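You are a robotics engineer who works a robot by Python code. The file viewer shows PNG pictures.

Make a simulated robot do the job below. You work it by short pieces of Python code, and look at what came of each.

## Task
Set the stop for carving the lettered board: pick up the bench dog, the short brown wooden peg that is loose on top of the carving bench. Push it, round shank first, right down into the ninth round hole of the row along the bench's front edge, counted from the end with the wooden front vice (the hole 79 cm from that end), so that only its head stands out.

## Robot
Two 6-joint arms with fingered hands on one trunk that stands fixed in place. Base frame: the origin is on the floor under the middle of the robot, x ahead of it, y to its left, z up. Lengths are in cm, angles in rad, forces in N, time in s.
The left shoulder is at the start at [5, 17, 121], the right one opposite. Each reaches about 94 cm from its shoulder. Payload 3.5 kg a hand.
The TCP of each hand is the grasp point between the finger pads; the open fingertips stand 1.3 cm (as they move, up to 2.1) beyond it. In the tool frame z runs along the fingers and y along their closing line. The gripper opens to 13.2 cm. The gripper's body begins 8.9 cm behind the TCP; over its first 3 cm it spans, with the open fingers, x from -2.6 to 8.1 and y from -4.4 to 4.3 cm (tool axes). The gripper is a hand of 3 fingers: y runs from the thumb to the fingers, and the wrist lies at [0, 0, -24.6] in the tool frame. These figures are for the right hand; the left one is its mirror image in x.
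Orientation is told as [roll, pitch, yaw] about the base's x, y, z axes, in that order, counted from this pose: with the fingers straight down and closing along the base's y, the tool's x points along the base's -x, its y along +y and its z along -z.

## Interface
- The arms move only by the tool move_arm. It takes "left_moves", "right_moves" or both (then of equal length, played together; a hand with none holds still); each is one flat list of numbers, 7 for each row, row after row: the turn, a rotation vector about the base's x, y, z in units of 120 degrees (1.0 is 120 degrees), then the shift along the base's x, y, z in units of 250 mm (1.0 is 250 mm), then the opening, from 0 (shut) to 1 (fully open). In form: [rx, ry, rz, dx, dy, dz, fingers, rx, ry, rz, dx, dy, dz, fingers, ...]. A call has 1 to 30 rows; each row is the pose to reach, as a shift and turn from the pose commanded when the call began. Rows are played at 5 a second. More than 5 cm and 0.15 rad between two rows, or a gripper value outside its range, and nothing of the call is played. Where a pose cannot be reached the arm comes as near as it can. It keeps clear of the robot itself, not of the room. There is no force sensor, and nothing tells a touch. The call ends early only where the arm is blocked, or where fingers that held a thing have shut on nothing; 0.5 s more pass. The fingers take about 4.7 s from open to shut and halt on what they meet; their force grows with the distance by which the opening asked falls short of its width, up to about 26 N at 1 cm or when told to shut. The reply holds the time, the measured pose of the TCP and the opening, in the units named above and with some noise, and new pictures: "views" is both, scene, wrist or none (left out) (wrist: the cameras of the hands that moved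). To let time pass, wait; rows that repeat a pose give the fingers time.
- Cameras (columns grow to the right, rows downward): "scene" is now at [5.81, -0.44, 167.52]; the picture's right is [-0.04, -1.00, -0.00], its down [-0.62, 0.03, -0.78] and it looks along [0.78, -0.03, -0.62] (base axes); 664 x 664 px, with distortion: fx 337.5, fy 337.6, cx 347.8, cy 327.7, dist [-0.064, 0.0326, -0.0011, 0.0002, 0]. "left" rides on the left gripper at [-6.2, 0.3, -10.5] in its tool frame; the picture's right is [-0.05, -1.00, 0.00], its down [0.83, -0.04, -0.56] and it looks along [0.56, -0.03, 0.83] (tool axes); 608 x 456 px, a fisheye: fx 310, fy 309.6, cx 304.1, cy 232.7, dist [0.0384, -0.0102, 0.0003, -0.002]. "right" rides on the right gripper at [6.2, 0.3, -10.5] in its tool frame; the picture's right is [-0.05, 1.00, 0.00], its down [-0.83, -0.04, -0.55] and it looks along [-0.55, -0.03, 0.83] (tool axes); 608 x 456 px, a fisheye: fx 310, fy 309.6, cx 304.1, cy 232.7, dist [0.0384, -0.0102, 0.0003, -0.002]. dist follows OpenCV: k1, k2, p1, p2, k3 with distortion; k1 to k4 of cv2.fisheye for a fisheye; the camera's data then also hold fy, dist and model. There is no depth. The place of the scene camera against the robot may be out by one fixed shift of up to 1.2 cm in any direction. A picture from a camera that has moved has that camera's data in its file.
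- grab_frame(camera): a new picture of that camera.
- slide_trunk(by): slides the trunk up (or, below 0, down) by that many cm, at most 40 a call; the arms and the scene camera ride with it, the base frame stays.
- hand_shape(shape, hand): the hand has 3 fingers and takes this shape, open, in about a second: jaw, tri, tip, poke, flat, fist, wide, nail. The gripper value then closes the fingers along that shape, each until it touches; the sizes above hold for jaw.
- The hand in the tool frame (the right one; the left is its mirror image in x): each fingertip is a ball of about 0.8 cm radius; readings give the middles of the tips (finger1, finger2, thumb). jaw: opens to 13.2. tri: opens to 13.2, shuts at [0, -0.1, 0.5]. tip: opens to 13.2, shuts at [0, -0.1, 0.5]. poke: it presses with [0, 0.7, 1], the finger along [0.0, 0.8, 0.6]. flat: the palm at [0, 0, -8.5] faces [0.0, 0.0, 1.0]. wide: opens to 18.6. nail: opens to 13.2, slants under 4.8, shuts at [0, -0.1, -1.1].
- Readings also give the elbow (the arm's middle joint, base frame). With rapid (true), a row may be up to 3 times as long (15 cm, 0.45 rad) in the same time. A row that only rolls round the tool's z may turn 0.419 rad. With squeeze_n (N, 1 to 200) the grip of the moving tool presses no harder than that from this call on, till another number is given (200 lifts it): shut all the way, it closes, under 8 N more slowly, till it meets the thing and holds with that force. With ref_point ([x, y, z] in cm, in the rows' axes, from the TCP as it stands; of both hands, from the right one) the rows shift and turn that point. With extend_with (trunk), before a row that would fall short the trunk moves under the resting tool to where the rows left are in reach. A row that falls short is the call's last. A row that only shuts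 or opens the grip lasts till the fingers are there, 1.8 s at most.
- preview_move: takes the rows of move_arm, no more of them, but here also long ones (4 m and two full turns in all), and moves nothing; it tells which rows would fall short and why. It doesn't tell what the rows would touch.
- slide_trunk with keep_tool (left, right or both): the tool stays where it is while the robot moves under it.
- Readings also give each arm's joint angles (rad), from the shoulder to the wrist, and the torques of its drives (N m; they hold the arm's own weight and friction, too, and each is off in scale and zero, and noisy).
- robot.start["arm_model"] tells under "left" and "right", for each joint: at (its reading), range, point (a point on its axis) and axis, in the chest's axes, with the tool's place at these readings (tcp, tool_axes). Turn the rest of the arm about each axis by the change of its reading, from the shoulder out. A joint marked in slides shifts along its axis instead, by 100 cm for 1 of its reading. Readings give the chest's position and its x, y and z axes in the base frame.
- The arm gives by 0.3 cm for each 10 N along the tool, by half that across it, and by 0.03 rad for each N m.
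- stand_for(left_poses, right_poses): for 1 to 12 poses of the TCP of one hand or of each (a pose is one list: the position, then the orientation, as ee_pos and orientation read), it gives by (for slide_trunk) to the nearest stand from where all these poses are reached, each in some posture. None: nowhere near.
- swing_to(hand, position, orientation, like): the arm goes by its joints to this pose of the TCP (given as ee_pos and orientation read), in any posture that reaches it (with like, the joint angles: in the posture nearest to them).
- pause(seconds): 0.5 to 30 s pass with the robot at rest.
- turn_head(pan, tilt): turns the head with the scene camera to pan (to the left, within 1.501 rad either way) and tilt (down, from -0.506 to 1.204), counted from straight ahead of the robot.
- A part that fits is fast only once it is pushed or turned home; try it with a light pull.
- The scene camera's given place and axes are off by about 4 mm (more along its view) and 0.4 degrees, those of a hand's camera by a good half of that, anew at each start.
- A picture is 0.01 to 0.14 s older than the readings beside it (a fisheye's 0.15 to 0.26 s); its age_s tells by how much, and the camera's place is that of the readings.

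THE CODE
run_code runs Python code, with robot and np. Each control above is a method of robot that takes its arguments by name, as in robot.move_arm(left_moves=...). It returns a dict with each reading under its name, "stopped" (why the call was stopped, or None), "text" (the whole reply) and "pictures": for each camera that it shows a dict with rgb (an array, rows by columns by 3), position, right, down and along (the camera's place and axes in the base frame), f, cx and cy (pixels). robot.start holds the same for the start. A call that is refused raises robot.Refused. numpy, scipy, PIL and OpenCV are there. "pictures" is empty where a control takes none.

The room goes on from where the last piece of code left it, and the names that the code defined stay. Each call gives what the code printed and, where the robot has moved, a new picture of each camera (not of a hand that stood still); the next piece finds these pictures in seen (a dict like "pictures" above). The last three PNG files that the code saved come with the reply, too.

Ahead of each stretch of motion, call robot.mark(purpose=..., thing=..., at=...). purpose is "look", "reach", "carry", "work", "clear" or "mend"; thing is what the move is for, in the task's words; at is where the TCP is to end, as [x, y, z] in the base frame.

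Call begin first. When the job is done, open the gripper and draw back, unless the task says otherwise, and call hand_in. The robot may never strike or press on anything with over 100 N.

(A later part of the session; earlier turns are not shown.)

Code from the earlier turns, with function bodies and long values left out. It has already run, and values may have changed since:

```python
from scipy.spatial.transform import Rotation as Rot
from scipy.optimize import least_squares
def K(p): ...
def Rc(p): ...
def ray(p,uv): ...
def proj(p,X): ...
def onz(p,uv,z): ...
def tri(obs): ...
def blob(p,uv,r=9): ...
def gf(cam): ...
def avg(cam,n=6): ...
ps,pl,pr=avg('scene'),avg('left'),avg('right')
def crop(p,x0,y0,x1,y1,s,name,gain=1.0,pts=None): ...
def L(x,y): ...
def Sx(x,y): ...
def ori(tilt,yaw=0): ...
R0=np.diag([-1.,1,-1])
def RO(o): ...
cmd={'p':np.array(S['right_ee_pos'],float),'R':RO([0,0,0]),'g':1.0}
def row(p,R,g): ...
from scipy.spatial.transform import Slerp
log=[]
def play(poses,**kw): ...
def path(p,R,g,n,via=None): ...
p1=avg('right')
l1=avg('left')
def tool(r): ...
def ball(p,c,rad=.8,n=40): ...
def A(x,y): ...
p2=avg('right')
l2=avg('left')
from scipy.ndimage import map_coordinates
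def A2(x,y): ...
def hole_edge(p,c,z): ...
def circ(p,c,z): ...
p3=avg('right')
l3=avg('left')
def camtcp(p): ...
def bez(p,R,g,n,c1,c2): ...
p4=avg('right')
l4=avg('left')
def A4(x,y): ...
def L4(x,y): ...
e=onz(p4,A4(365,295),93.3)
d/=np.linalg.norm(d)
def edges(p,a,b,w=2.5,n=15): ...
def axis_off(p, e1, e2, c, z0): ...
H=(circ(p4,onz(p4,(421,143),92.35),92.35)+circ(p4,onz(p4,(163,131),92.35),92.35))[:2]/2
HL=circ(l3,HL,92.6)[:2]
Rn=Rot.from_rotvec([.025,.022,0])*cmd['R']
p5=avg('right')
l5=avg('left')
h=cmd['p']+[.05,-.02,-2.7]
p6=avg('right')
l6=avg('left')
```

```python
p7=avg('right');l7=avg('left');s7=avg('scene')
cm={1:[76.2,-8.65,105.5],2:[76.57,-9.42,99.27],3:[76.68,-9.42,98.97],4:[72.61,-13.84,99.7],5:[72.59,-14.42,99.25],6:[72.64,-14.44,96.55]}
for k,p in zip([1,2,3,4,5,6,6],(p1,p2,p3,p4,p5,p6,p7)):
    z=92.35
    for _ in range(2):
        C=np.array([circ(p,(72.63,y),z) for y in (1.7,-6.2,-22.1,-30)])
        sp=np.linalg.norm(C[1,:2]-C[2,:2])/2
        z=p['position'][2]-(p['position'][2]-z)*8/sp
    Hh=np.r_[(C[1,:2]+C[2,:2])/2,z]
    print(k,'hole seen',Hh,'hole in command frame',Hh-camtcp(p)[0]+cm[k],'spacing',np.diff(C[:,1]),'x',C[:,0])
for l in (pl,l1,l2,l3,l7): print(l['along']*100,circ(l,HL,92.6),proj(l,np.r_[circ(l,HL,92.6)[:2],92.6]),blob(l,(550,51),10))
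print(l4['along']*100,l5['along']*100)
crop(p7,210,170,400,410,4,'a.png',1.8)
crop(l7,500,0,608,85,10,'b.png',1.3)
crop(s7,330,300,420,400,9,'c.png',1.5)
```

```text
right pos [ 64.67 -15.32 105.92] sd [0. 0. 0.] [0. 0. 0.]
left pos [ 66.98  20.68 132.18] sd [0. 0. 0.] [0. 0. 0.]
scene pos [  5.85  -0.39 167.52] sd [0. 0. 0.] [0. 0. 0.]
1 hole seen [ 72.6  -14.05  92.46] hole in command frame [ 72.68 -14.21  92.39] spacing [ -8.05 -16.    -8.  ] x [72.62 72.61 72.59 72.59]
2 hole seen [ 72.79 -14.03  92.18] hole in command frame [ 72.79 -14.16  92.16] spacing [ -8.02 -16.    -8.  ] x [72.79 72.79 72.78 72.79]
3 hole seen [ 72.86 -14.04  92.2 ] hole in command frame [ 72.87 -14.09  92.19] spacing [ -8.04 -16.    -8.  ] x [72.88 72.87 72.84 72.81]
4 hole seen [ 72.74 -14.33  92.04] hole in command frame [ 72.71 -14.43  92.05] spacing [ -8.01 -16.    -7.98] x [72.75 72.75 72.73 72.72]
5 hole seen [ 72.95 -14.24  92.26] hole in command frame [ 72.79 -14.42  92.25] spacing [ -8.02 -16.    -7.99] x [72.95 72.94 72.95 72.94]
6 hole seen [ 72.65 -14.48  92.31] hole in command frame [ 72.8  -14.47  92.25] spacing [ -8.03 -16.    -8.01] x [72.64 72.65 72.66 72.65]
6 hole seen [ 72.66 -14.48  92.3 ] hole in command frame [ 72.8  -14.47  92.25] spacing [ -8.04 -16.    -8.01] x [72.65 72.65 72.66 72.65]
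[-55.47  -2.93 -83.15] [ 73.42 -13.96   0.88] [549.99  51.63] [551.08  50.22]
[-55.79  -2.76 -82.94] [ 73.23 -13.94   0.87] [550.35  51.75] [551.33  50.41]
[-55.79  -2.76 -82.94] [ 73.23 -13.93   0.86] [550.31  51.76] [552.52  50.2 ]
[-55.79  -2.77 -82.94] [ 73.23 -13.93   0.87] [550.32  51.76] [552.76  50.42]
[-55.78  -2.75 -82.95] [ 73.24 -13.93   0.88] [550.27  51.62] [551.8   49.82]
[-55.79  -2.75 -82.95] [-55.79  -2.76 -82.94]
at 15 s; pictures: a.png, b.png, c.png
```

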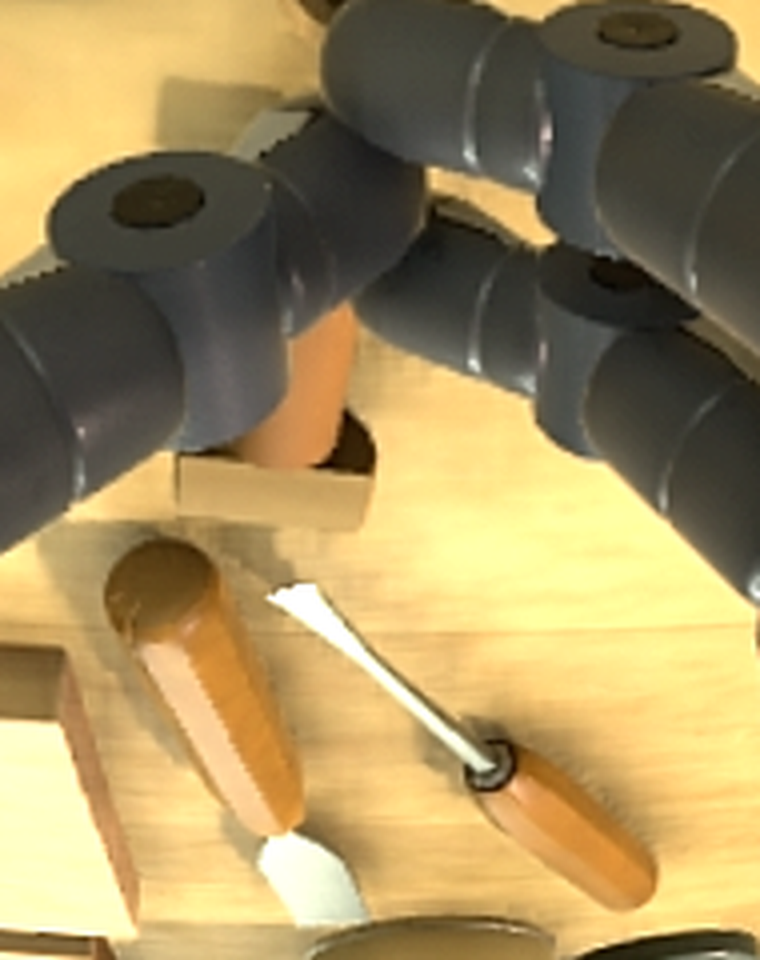

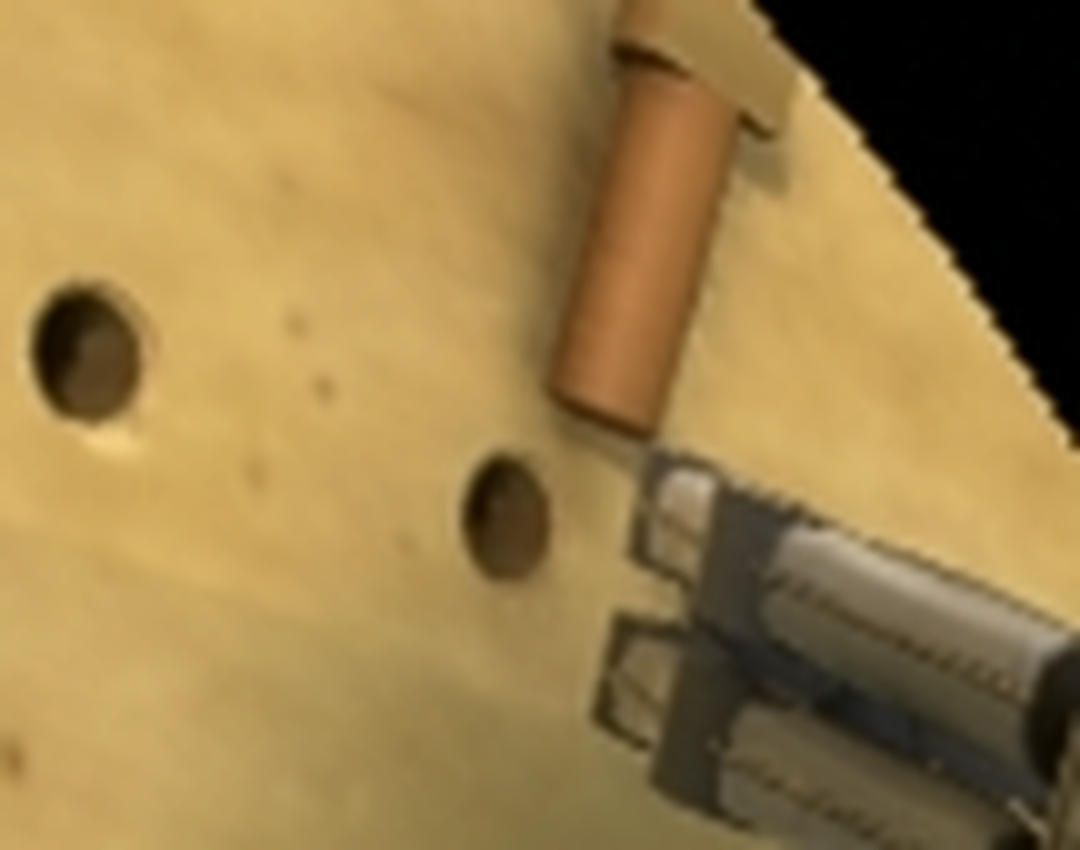

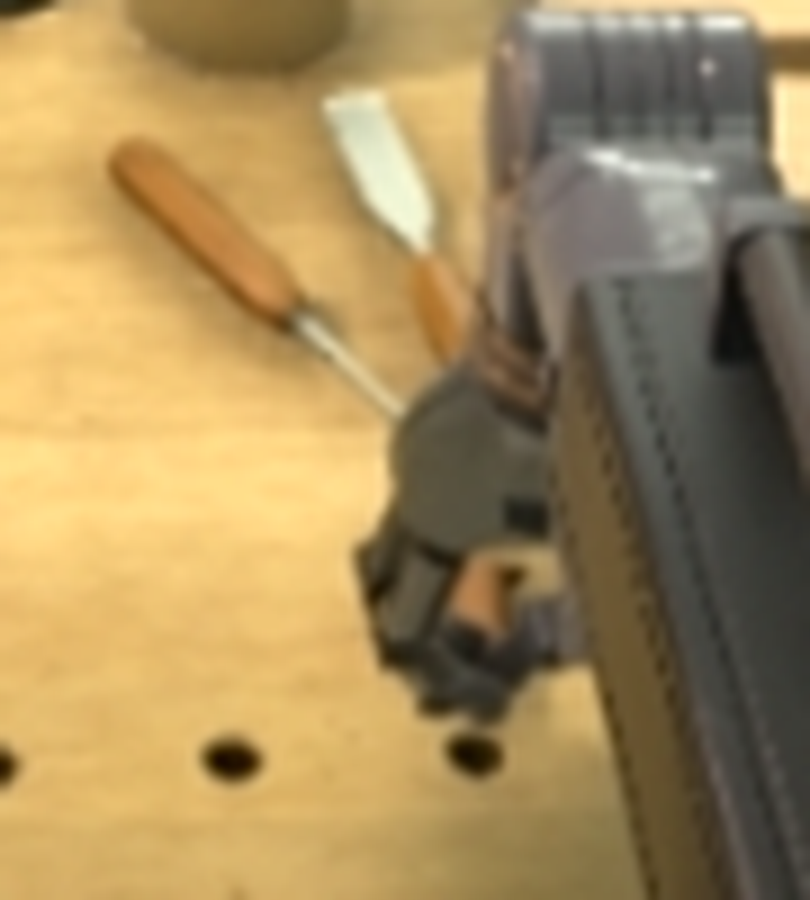

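```python
def L7(x,y): return np.array([500+(x+.5)/10-.5,(y+.5)/10-.5])
def A7(x,y): return np.array([210+(x+.5)/4-.5,170+(y+.5)/4-.5])
off=np.array([72.8,-14.45,92.25])-[73.24,-13.93,92.6]
f_=onz(l7,[L7(548,388),L7(652,440),L7(622,68),L7(738,120)],92.75+.9)+off;print(f_)
F=f_[:2].mean(0);J=f_[2:].mean(0);print('foot',F,'junction',J,np.linalg.norm(J-F),np.arctan2(*(J-F)[1::-1]))
print('head corners',onz(p7,[A7(177,454),A7(375,477),A7(362,530),A7(180,510)],92.5+1.6)+[.14,0,0])
print('chisel end',onz(p7,A7(160,585),93.6),onz(p7,A7(290,592),92.9))
print('edge',onz(p7,[(150,16),(500,32)],92.5))
def hand(tilt,yaw):  # camera on the far/upper side, fingers tilted toward heading yaw
    return Rot.from_euler('z',yaw)*Rot.from_euler('y',-tilt)*Rot.from_euler('z',-np.pi)
def prev(poses):
    rows=[]
    for p,R,g in poses: rows+=row(p,R,g)
    print(robot.preview_move(right_moves=rows)['text'])
yd=np.arctan2(*(J-F)[1::-1]); G=F+(J-F)/np.linalg.norm(J-F)*3.7;print(G)
for t in (.17,.19,.22):
    prev([([73,-14.5,100],cmd['R'],.3),([75,-15,101],Rot.from_euler('y',-.2)*Rot.from_euler('z',-1.5),.3),([76,-15,100],Rot.from_euler('y',-.2)*Rot.from_euler('z',-2.9),.3),(G+[-.5,0,4],hand(t,yd),.3),(G+[0,0,.6],hand(t,yd),.3),([70,-18,94],hand(t,yd),.3),([69.5,-18,94],hand(-.18,yd),.3)])
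```

```text
[[ 74.78 -13.89  93.3 ]
 [ 74.74 -16.14  93.3 ]
 [ 80.04 -14.53  93.3 ]
 [ 80.21 -17.04  93.3 ]]
foot [ 74.76 -15.02  93.3 ] junction [ 80.12 -15.79  93.3 ] 5.419214878720009 -0.1426296830912077
head corners [[ 80.34 -17.02  94.1 ]
 [ 80.84 -13.88  94.1 ]
 [ 82.37 -14.    94.1 ]
 [ 81.87 -17.05  94.1 ]]
chisel end [ 84.98 -17.65  93.6 ] [ 86.29 -15.19  92.9 ]
edge [[ 65.28 -21.12  92.5 ]
 [ 64.57  -5.99  92.5 ]]
[ 78.42 -15.54  93.3 ]
right hand would fall short: row 4, 5, 6, 7 (row 4: joint 3, 6 at its end (1 is at the shoulder); short by 0.9 cm and 1.553 rad; another posture of the arm reaches the last pose; with extend_with the robot looks for a place from which the rows are in reach)
right fingertips at the last pose, as now bent (base frame): [[70.5, -18.6, 93.6], [68.2, -18.2, 94.0], [69.5, -17.3, 93.9]]
right hand would fall short: row 4, 5, 6, 7 (row 4: joint 3, 6 at its end (1 is at the shoulder); short by 0.9 cm and 1.536 rad; another posture of the arm reaches the last pose; with extend_with the robot looks for a place from which the rows are in reach)
right fingertips at the last pose, as now bent (base frame): [[70.5, -18.6, 93.6], [68.2, -18.2, 94.0], [69.5, -17.3, 93.9]]
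right hand would fall short: row 4, 5, 6, 7 (row 4: joint 6 at its end (1 is at the shoulder); short by 0.9 cm and 1.518 rad; another posture of the arm reaches the last pose; with extend_with the robot looks for a place from which the rows are in reach)
right fingertips at the last pose, as now bent (base frame): [[70.5, -18.6, 93.6], [68.2, -18.2, 94.0], [69.5, -17.3, 93.9]]
at 15 s; pictures: scene
```

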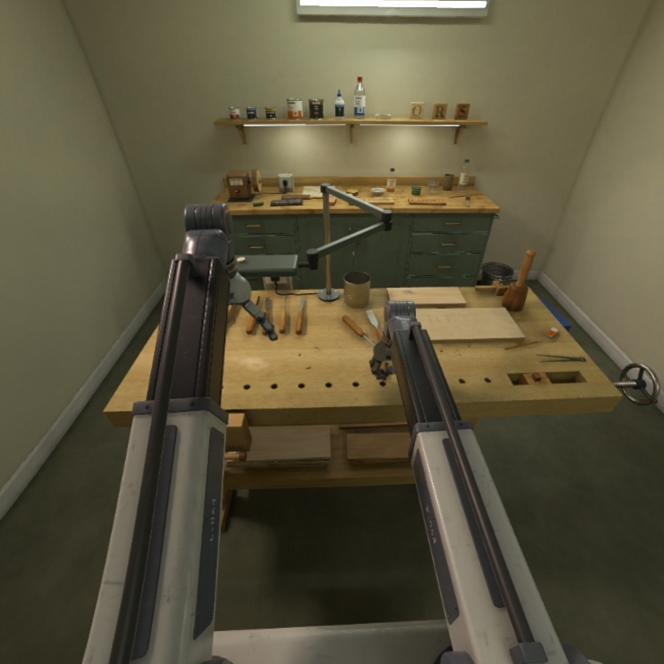

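```python
def rows_of(poses):
    rows=[];last=np.zeros(3)
    for p,R,g in poses:
        v=(R*cmd['R'].inv()).as_rotvec();a=np.linalg.norm(v)
        if a>1e-6:
            v=min([v,v/a*(a-2*np.pi)],key=lambda w:np.linalg.norm(w-last))
        last=v
        rows+=list(v/np.radians(120))+list((np.array(p)-cmd['p'])/25)+[float(g)]
    return rows
def prev(poses): print(robot.preview_move(right_moves=rows_of(poses))['text'])
def play(poses,**kw):
    r=robot.move_arm(right_moves=rows_of(poses),**kw)
    cmd['p'],cmd['R'],cmd['g']=np.array(poses[-1][0],float),poses[-1][1],poses[-1][2]
    log.append(r);print('stopped',r['stopped'],'cmd',cmd['p'])
    print('\n'.join(l for l in r['text'].split('\n') if not l.startswith(('left','chest','head'))))
    return r
dd=np.array([np.cos(yd),np.sin(yd),0]);G=F+3.2*dd
pre=np.r_[G[:2]-.7*dd[:2],97.8];Rp=hand(.2,yd)
def flip(n):
    Rb=Rp*Rot.from_euler('z',3.39);sl=Slerp([0,1],Rot.concatenate([cmd['R'],Rb]));out=[]
    w=np.minimum(1,np.minimum(np.arange(1,n+1),np.arange(n,0,-1))/4);ss=np.minimum(1,np.cumsum(w)/w.sum())
    p0=cmd['p'];via=np.array([73.5,-14.7,102])
    for i,s in enumerate(ss):
        u=(i+1)/n
        out.append(((1-u)**2*p0+2*u*(1-u)*via+u*u*pre,sl(s)*Rot.from_euler('z',-3.39*s),min(.32,.12+.4*u)))
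    return out
fl=flip(27)
for yaw in (.45,.6):
    seq=fl[3::4]+[fl[-1],(np.r_[G[:2],93.8],Rp,.3),([70,-16.5,93.8],Rp,.3),([70.1,-16.5,93.8],hand(-.16,yd),.3)]
    for s in np.linspace(0,1,13)[1:]:
        seq.append(([70.1+2.6*s,-16.5+2*s,93.8+5*min(1,2*s)],hand(-.16+s*np.pi/2,yd+(yaw-yd)*s),.3))
    seq.append(([72.3,-14.6,94.6],seq[-1][1],.3))
    prev(seq)
crop(s7,170,190,300,350,6,'a.png',1.8)
```

```text
every row is in reach
right fingertips at the last pose, as now bent (base frame): [[73.0, -14.7, 95.9], [72.7, -14.9, 93.5], [72.3, -13.8, 94.7]]
every row is in reach
right fingertips at the last pose, as now bent (base frame): [[73.1, -14.6, 95.9], [72.7, -14.8, 93.5], [72.2, -13.9, 94.7]]
at 15 s; pictures: scene, a.png
```

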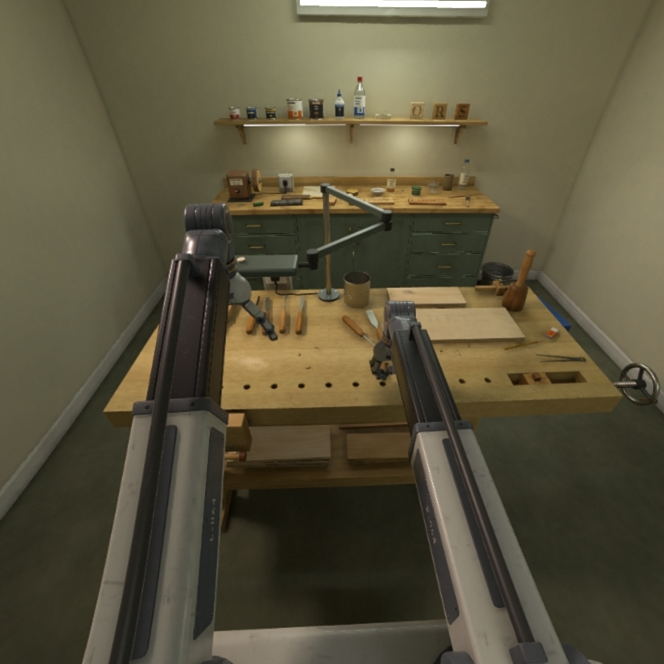

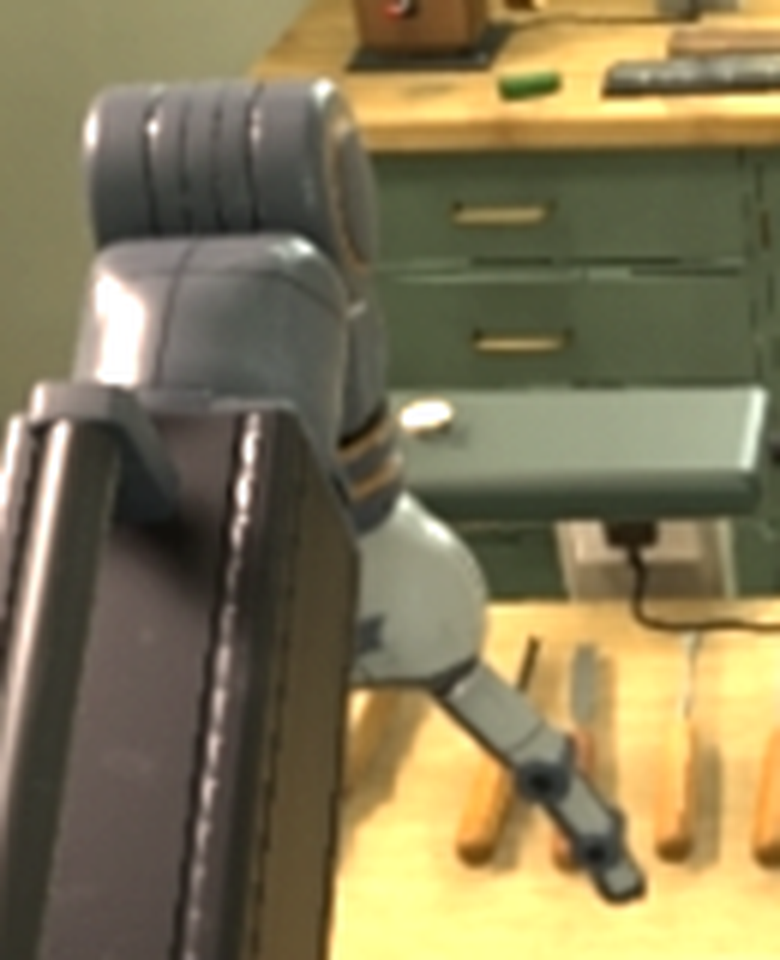

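```python
robot.mark(purpose='mend',thing='bench dog',at=list(pre))
r8=play(fl)
p8=avg('right');l8=avg('left')
print(camtcp(p8))
crop(p8,220,70,400,260,5,'a.png',1.6)
```

```text
stopped None cmd [ 77.23 -15.37  97.8 ]
time_s: 20.4
right_ee_pos: [77.3, -15.27, 97.93]
right_orientation: [-0.002, 0.199, 2.993]
right_width: 4.19
right_shape: jaw
right_fingertips: [[1.23, 2.87, 0.47], [-1.15, 2.93, 0.46], [-0.05, -3.03, 0.38]]
right_joint angles: [-0.035, 1.588, 0.0, 0.253, -0.033, -1.393, 1.756]
right_joint torques: [-0.15, 16.39, 0.0, 0.52, -0.19, 0.29, -0.09]
right_elbow: [62.18, -15.05, 122.39]
right joints allow a turn about the tool's z of: [1.222, -4.712]
trunk travel left (down, up): [-69.5, 1.5]
right pos [ 81.27 -16.15 109.36] sd [0. 0. 0.] [0. 0. 0.]
left pos [ 66.97  20.68 132.16] sd [0. 0. 0.] [0. 0. 0.]
(array([ 77.35, -15.21,  97.85]), array([ -0.47,  19.76, 299.43]))
at 20 s; pictures: scene, right, a.png
```

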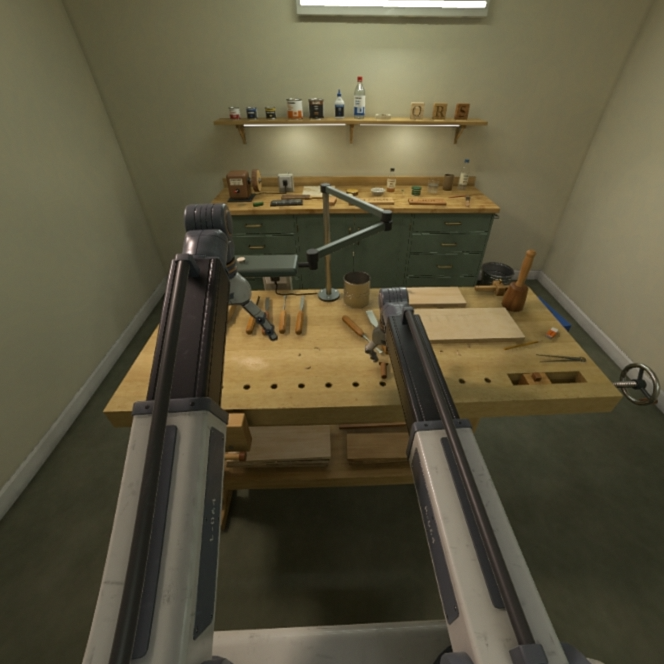

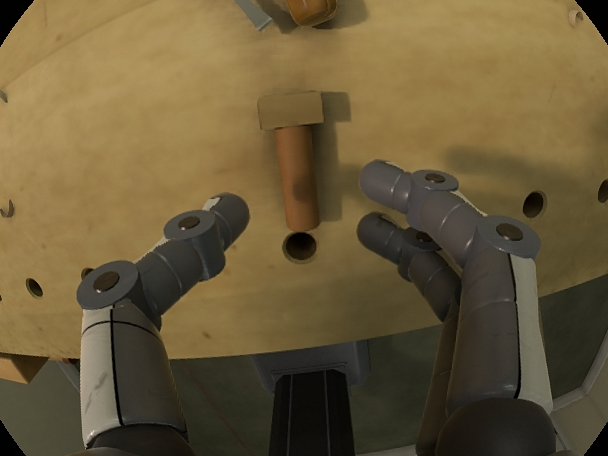

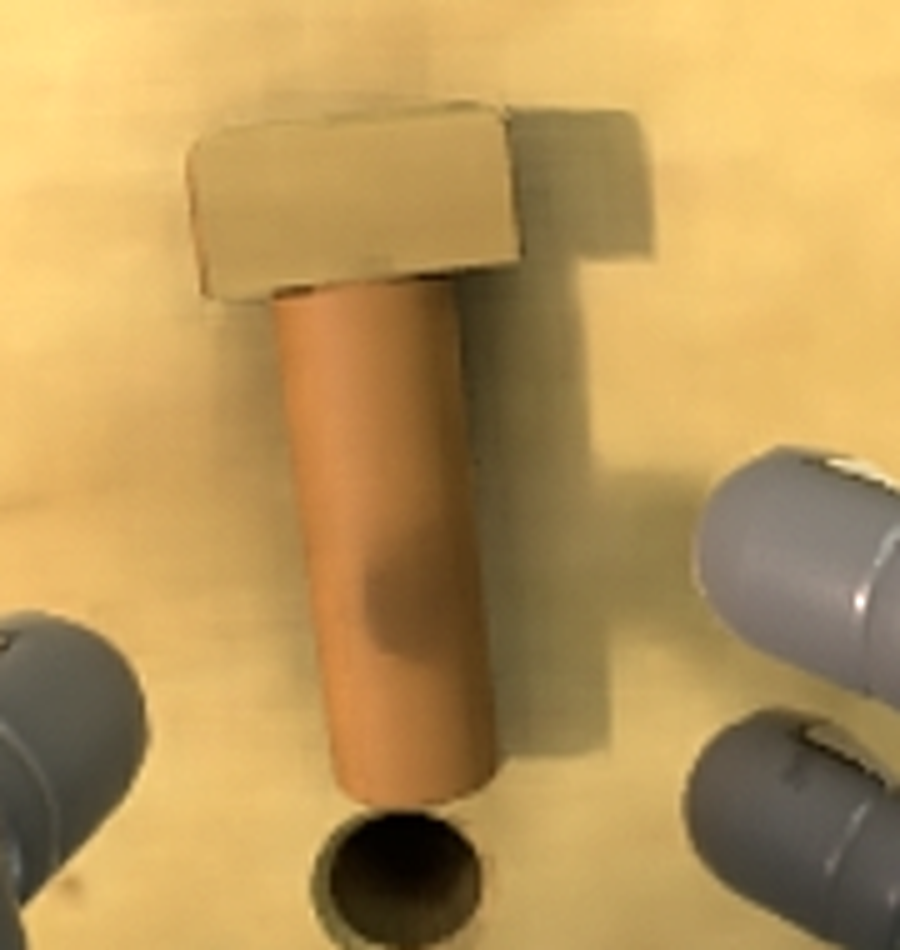

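```python
def fix(p):  # camera placed by the commanded pose, which proved less noisy than the reading
    q=dict(p);Mt=np.array([[-.0523,-.8304,-.5547],[.9986,-.044,-.0284],[-.0008,-.5555,.8315]])
    Rt=cmd['R'].as_matrix()@R0
    q['position']=cmd['p']+Rt@[6.2,.3,-10.5];q['right'],q['down'],q['along']=(Rt@Mt).T
    return q
q8=fix(p8)
def A8(x,y): return np.array([220+(x+.5)/5-.5,70+(y+.5)/5-.5])
for z in (92,92.2,92.4):
    C=np.array([circ(q8,onz(q8,uv,z),z) for uv in [(34,287),(300,246),(534,204)]]);print(z,C.ravel(),np.linalg.norm(np.diff(C[:,:2],axis=0),axis=1))
E=onz(q8,[A8(337,790),A8(496,765),A8(273,300),A8(456,280)],93.3);print(E,np.linalg.norm(E[0]-E[1]),np.linalg.norm(E[2]-E[3]))
F=E[:2].mean(0);J=E[2:].mean(0);print(F,J,np.linalg.norm(J-F),np.arctan2(*(J-F)[1::-1]))
print(onz(q8,[A8(205,297),A8(521,259),A8(510,115),A8(188,150)],94.0))
```

```text
92 [ 73.53  10.14   0.84  73.36 -14.32   0.92  73.25 -30.63   0.91] [24.47 16.31]
92.2 [ 73.62   9.84   0.83  73.45 -14.34   0.9   73.34 -30.47   0.9 ] [24.18 16.12]
92.4 [ 73.72   9.53   0.83  73.54 -14.36   0.89  73.43 -30.3    0.89] [23.89 15.94]
[[ 75.2  -13.94  93.3 ]
 [ 75.16 -15.73  93.3 ]
 [ 80.57 -14.42  93.3 ]
 [ 80.4  -16.28  93.3 ]] 1.7870889658361155 1.8671641899130873
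[ 75.18 -14.84  93.3 ] [ 80.49 -15.35  93.3 ] 5.328910794390974 -0.09627855248729261
[[ 80.77 -13.85  94.  ]
 [ 80.52 -16.93  94.  ]
 [ 81.92 -17.09  94.  ]
 [ 82.22 -14.    94.  ]]
at 20 s; pictures: none, as the robot has not moved
```

```python
yd=-.096
g=np.array([78.0,-15.17,93.8])
robot.mark(purpose='mend',thing='bench dog',at=list(g))
r9=play(path(g,hand(.19,yd),.25,6))
p9=avg('right');l9=avg('left');q9=fix(p9)
crop(p9,200,80,420,300,4,'a.png',1.6)
crop(l9,500,0,608,85,10,'b.png',1.3)
```

```text
stopped None cmd [ 78.   -15.17  93.8 ]
time_s: 22.1
right_ee_pos: [77.95, -14.97, 94.07]
right_orientation: [-0.002, 0.192, 3.042]
right_width: 3.28
right_shape: jaw
right_fingertips: [[1.21, 2.38, 0.47], [-1.16, 2.41, 0.47], [0.02, -2.49, 0.4]]
right_joint angles: [-0.035, 1.531, 0.0, 0.262, -0.024, -1.339, 1.709]
right_joint torques: [-0.66, 15.6, -0.29, -1.2, -0.25, 0.23, -0.09]
right_elbow: [62.98, -14.94, 118.74]
right joints allow a turn about the tool's z of: [1.222, -4.712]
trunk travel left (down, up): [-69.5, 1.5]
right pos [ 81.96 -15.73 105.28] sd [0. 0. 0.] [0. 0. 0.]
left pos [ 66.95  20.68 132.17] sd [0. 0. 0.] [0. 0. 0.]
at 22 s; pictures: scene, right, a.png, b.png
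```

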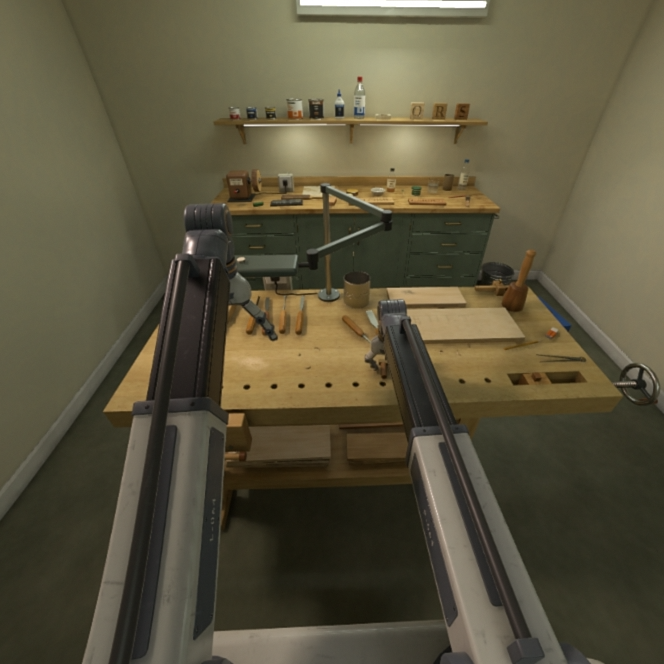

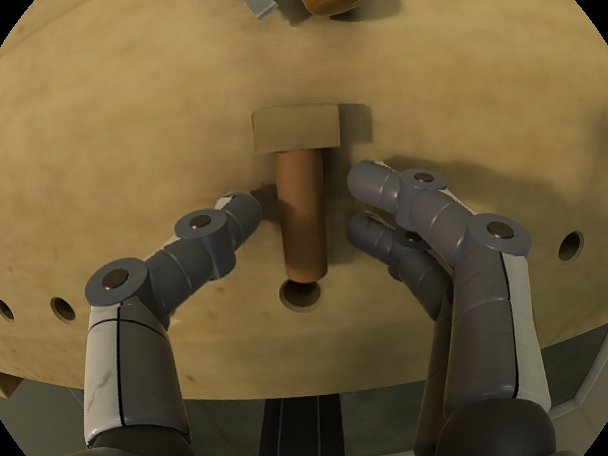

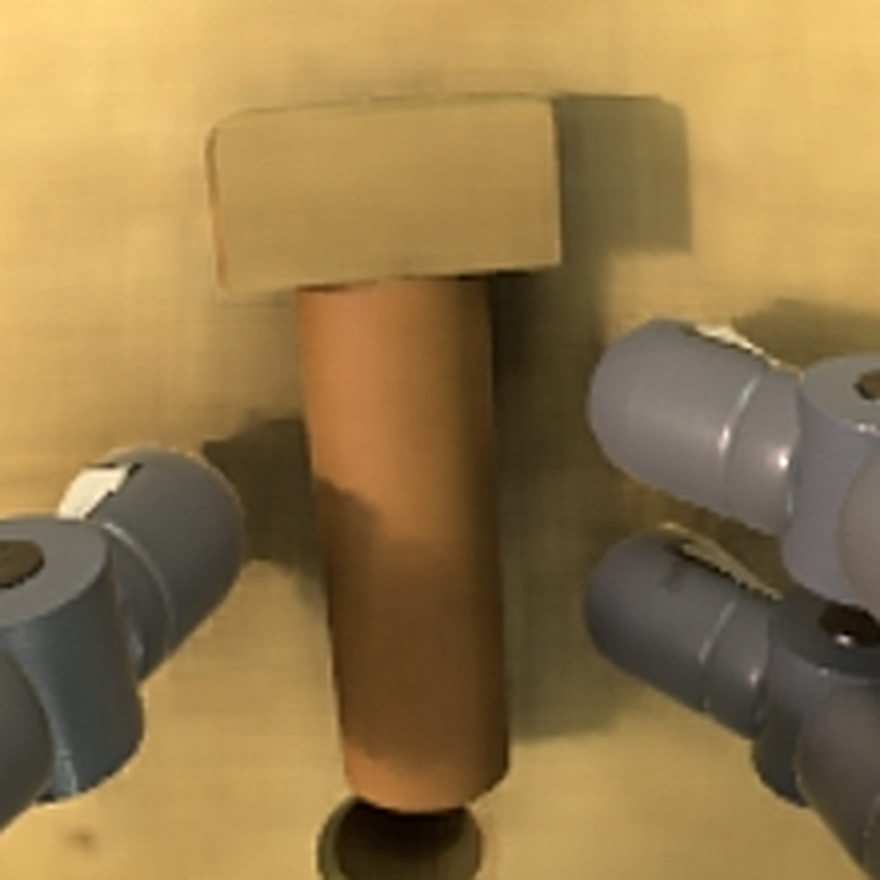

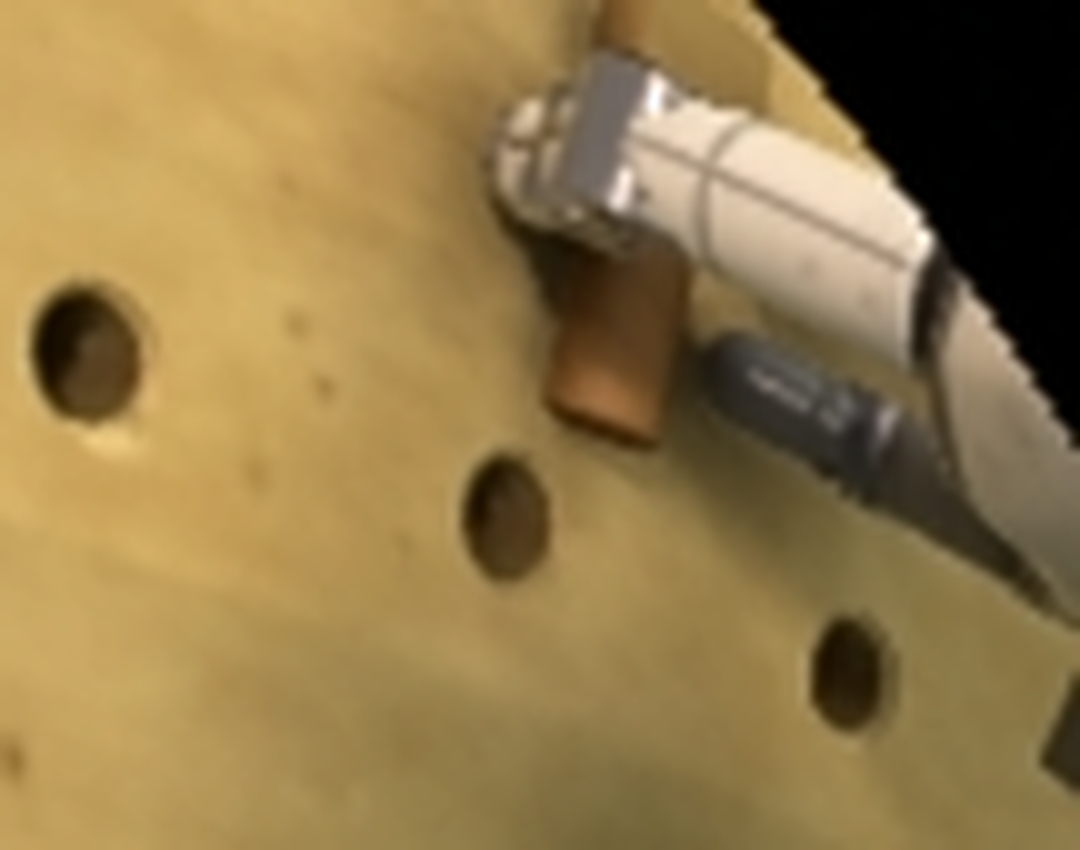

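```python
robot.mark(purpose='mend',thing='bench dog',at=list(cmd['p']))
r10=play([(cmd['p'],cmd['R'],0)],squeeze_n=8)
p10=avg('right',3)
crop(p10,200,80,420,300,4,'a.png',1.6)
```

```text
stopped None cmd [ 78.   -15.17  93.8 ]
time_s: 23.6
right_ee_pos: [77.97, -14.94, 94.07]
right_orientation: [-0.002, 0.192, 3.042]
right_width: 1.23
right_shape: jaw
right_fingertips: [[1.24, 1.25, 0.5], [-1.22, 1.36, 0.51], [-0.01, -1.53, 0.42]]
right_joint angles: [-0.035, 1.531, 0.0, 0.262, -0.024, -1.339, 1.709]
right_joint torques: [-0.38, 15.74, 0.06, -0.93, -0.19, 0.08, -0.1]
right_elbow: [62.98, -14.94, 118.74]
right joints allow a turn about the tool's z of: [1.222, -4.712]
trunk travel left (down, up): [-69.5, 1.5]
right pos [ 81.97 -15.71 105.29] sd [0. 0. 0.] [0. 0. 0.]
at 24 s; pictures: scene, right, a.png
```

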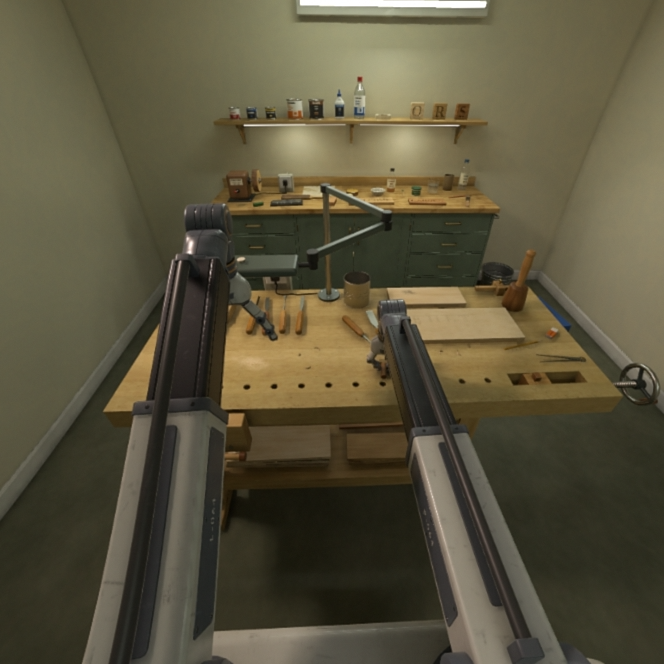

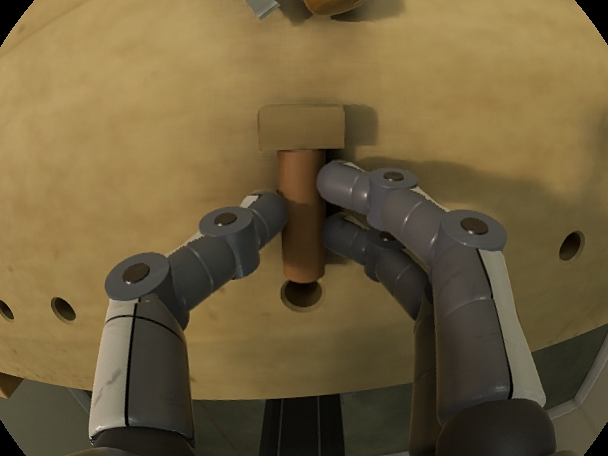

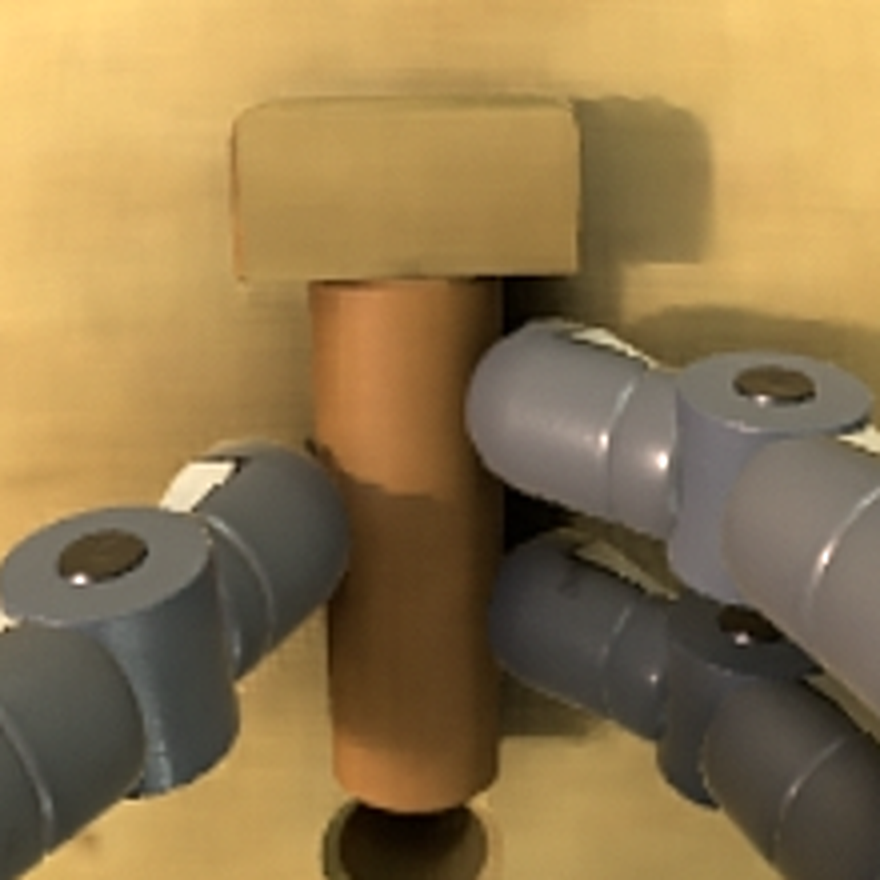

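```python
g=np.array([70.1,-17.6,93.82])
robot.mark(purpose='mend',thing='bench dog',at=list(g))
r11=play(bez(g,hand(.19,0),0,10,cmd['p']+[-1,-.4,1.0],g+[1,.3,1.0]))
p11=avg('right');l11=avg('left');q11=fix(p11)
print(camtcp(p11))
crop(p11,200,80,420,300,4,'a.png',1.6)
crop(l11,500,20,608,110,10,'b.png',1.3)
```

```text
stopped None cmd [ 70.1  -17.6   93.82]
time_s: 26.1
right_ee_pos: [70.2, -17.53, 94.69]
right_orientation: [-0.005, 0.192, 3.139]
right_width: 0.53
right_shape: jaw
right_fingertips: [[1.21, 0.8, 0.39], [-1.22, 0.79, 0.5], [0.08, -0.87, 0.3]]
right_joint angles: [0.01, 1.536, 0.0, 0.185, 0.007, -1.344, 1.562]
right_joint torques: [1.41, 6.34, 0.2, -4.4, -0.59, -1.26, -0.22]
right_elbow: [55.55, -17.48, 119.19]
right joints allow a turn about the tool's z of: [1.396, -4.538]
trunk travel left (down, up): [-69.5, 1.5]
right pos [ 74.31 -17.82 106.02] sd [0. 0. 0.] [0. 0. 0.]
left pos [ 66.94  20.83 131.97] sd [0. 0. 0.] [0. 0. 0.]
(array([ 70.24, -17.44,  94.53]), array([ -0.6 ,  19.27, 313.83]))
at 26 s; pictures: scene, right, a.png, b.png
```

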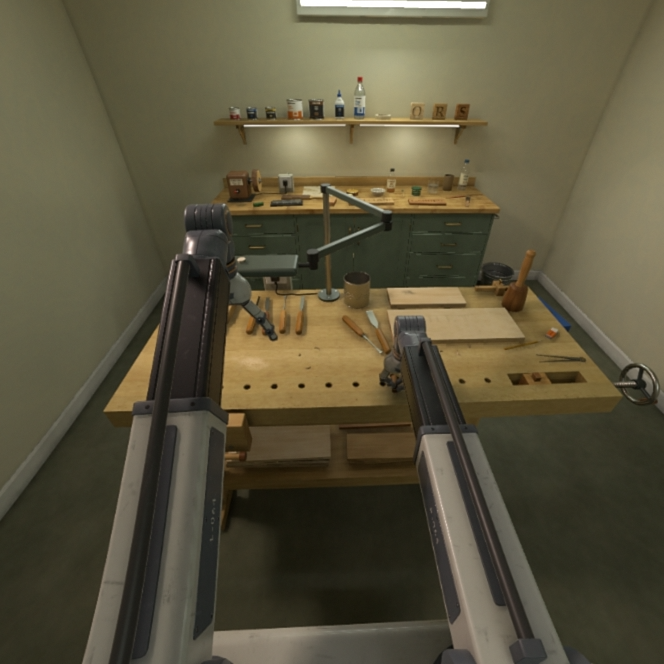

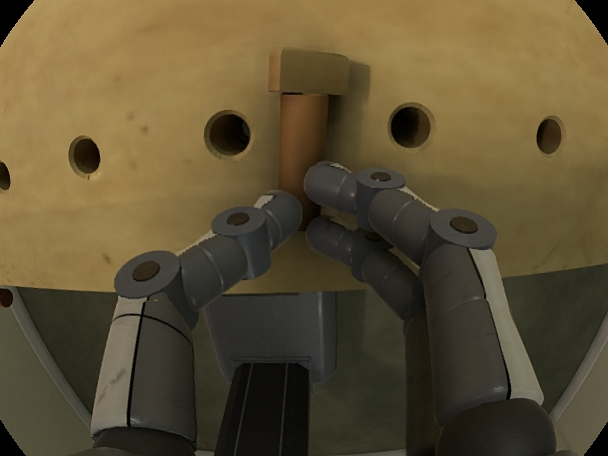

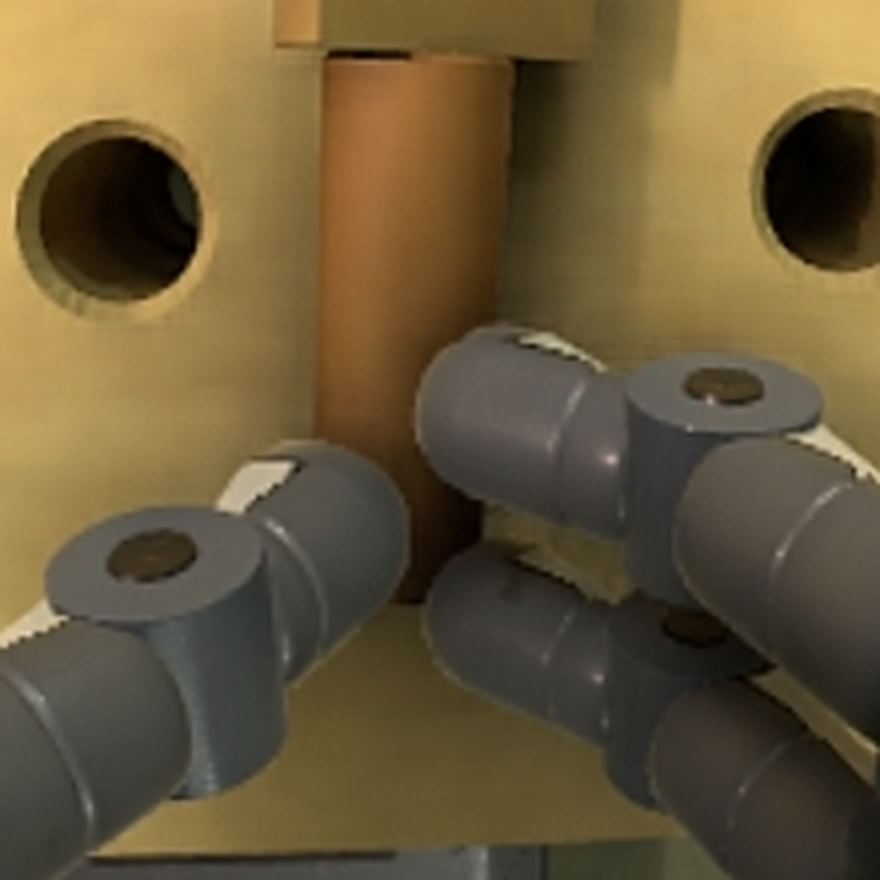

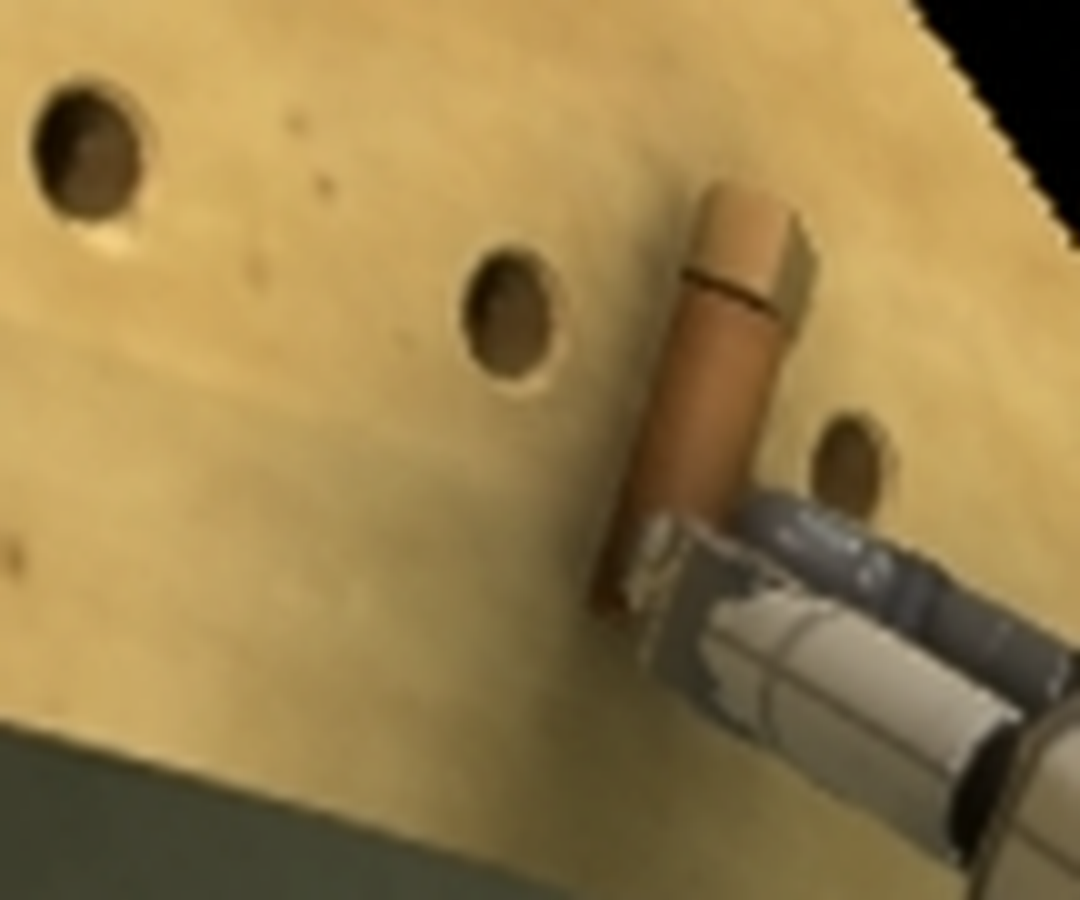

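```python
g=np.array([72.3,-17.7,96.3])
robot.mark(purpose='mend',thing='bench dog',at=list(g))
ps_=bez(g,hand(-.08,0),0,9,cmd['p']+[0,0,2.4],g+[-1.5,0,0])
ps_=[(p,R,gg) for (p,R,_),gg in zip(ps_,[.04,.04,.08,.12,.16,.2,.24,.27,.27])]
r12=play(ps_)
p12=avg('right');l12=avg('left');q12=fix(p12)
print(camtcp(p12))
crop(p12,190,60,440,300,4,'a.png',1.8)
crop(l12,500,20,608,110,10,'b.png',1.3)
```

```text
stopped None cmd [ 72.3 -17.7  96.3]
time_s: 28.5
right_ee_pos: [72.3, -17.85, 96.43]
right_orientation: [-0.002, -0.079, 3.139]
right_width: 3.55
right_shape: jaw
right_fingertips: [[1.22, 2.49, 0.47], [-1.2, 2.5, 0.45], [-0.01, -2.74, 0.41]]
right_joint angles: [0.01, 1.574, 0.0, 0.271, 0.0, -1.651, 1.562]
right_joint torques: [-1.06, 16.43, -0.24, 0.03, -0.14, -0.19, -0.07]
right_elbow: [63.91, -17.72, 121.2]
right joints allow a turn about the tool's z of: [1.396, -4.538]
trunk travel left (down, up): [-69.5, 1.5]
right pos [ 79.28 -18.1  106.36] sd [0. 0. 0.] [0. 0. 0.]
left pos [ 66.99  20.78 131.98] sd [0. 0. 0.] [0. 0. 0.]
(array([ 72.28, -17.77,  96.37]), array([ -0.14,  -7.78, 313.87]))
at 29 s; pictures: scene, right, a.png, b.png
```

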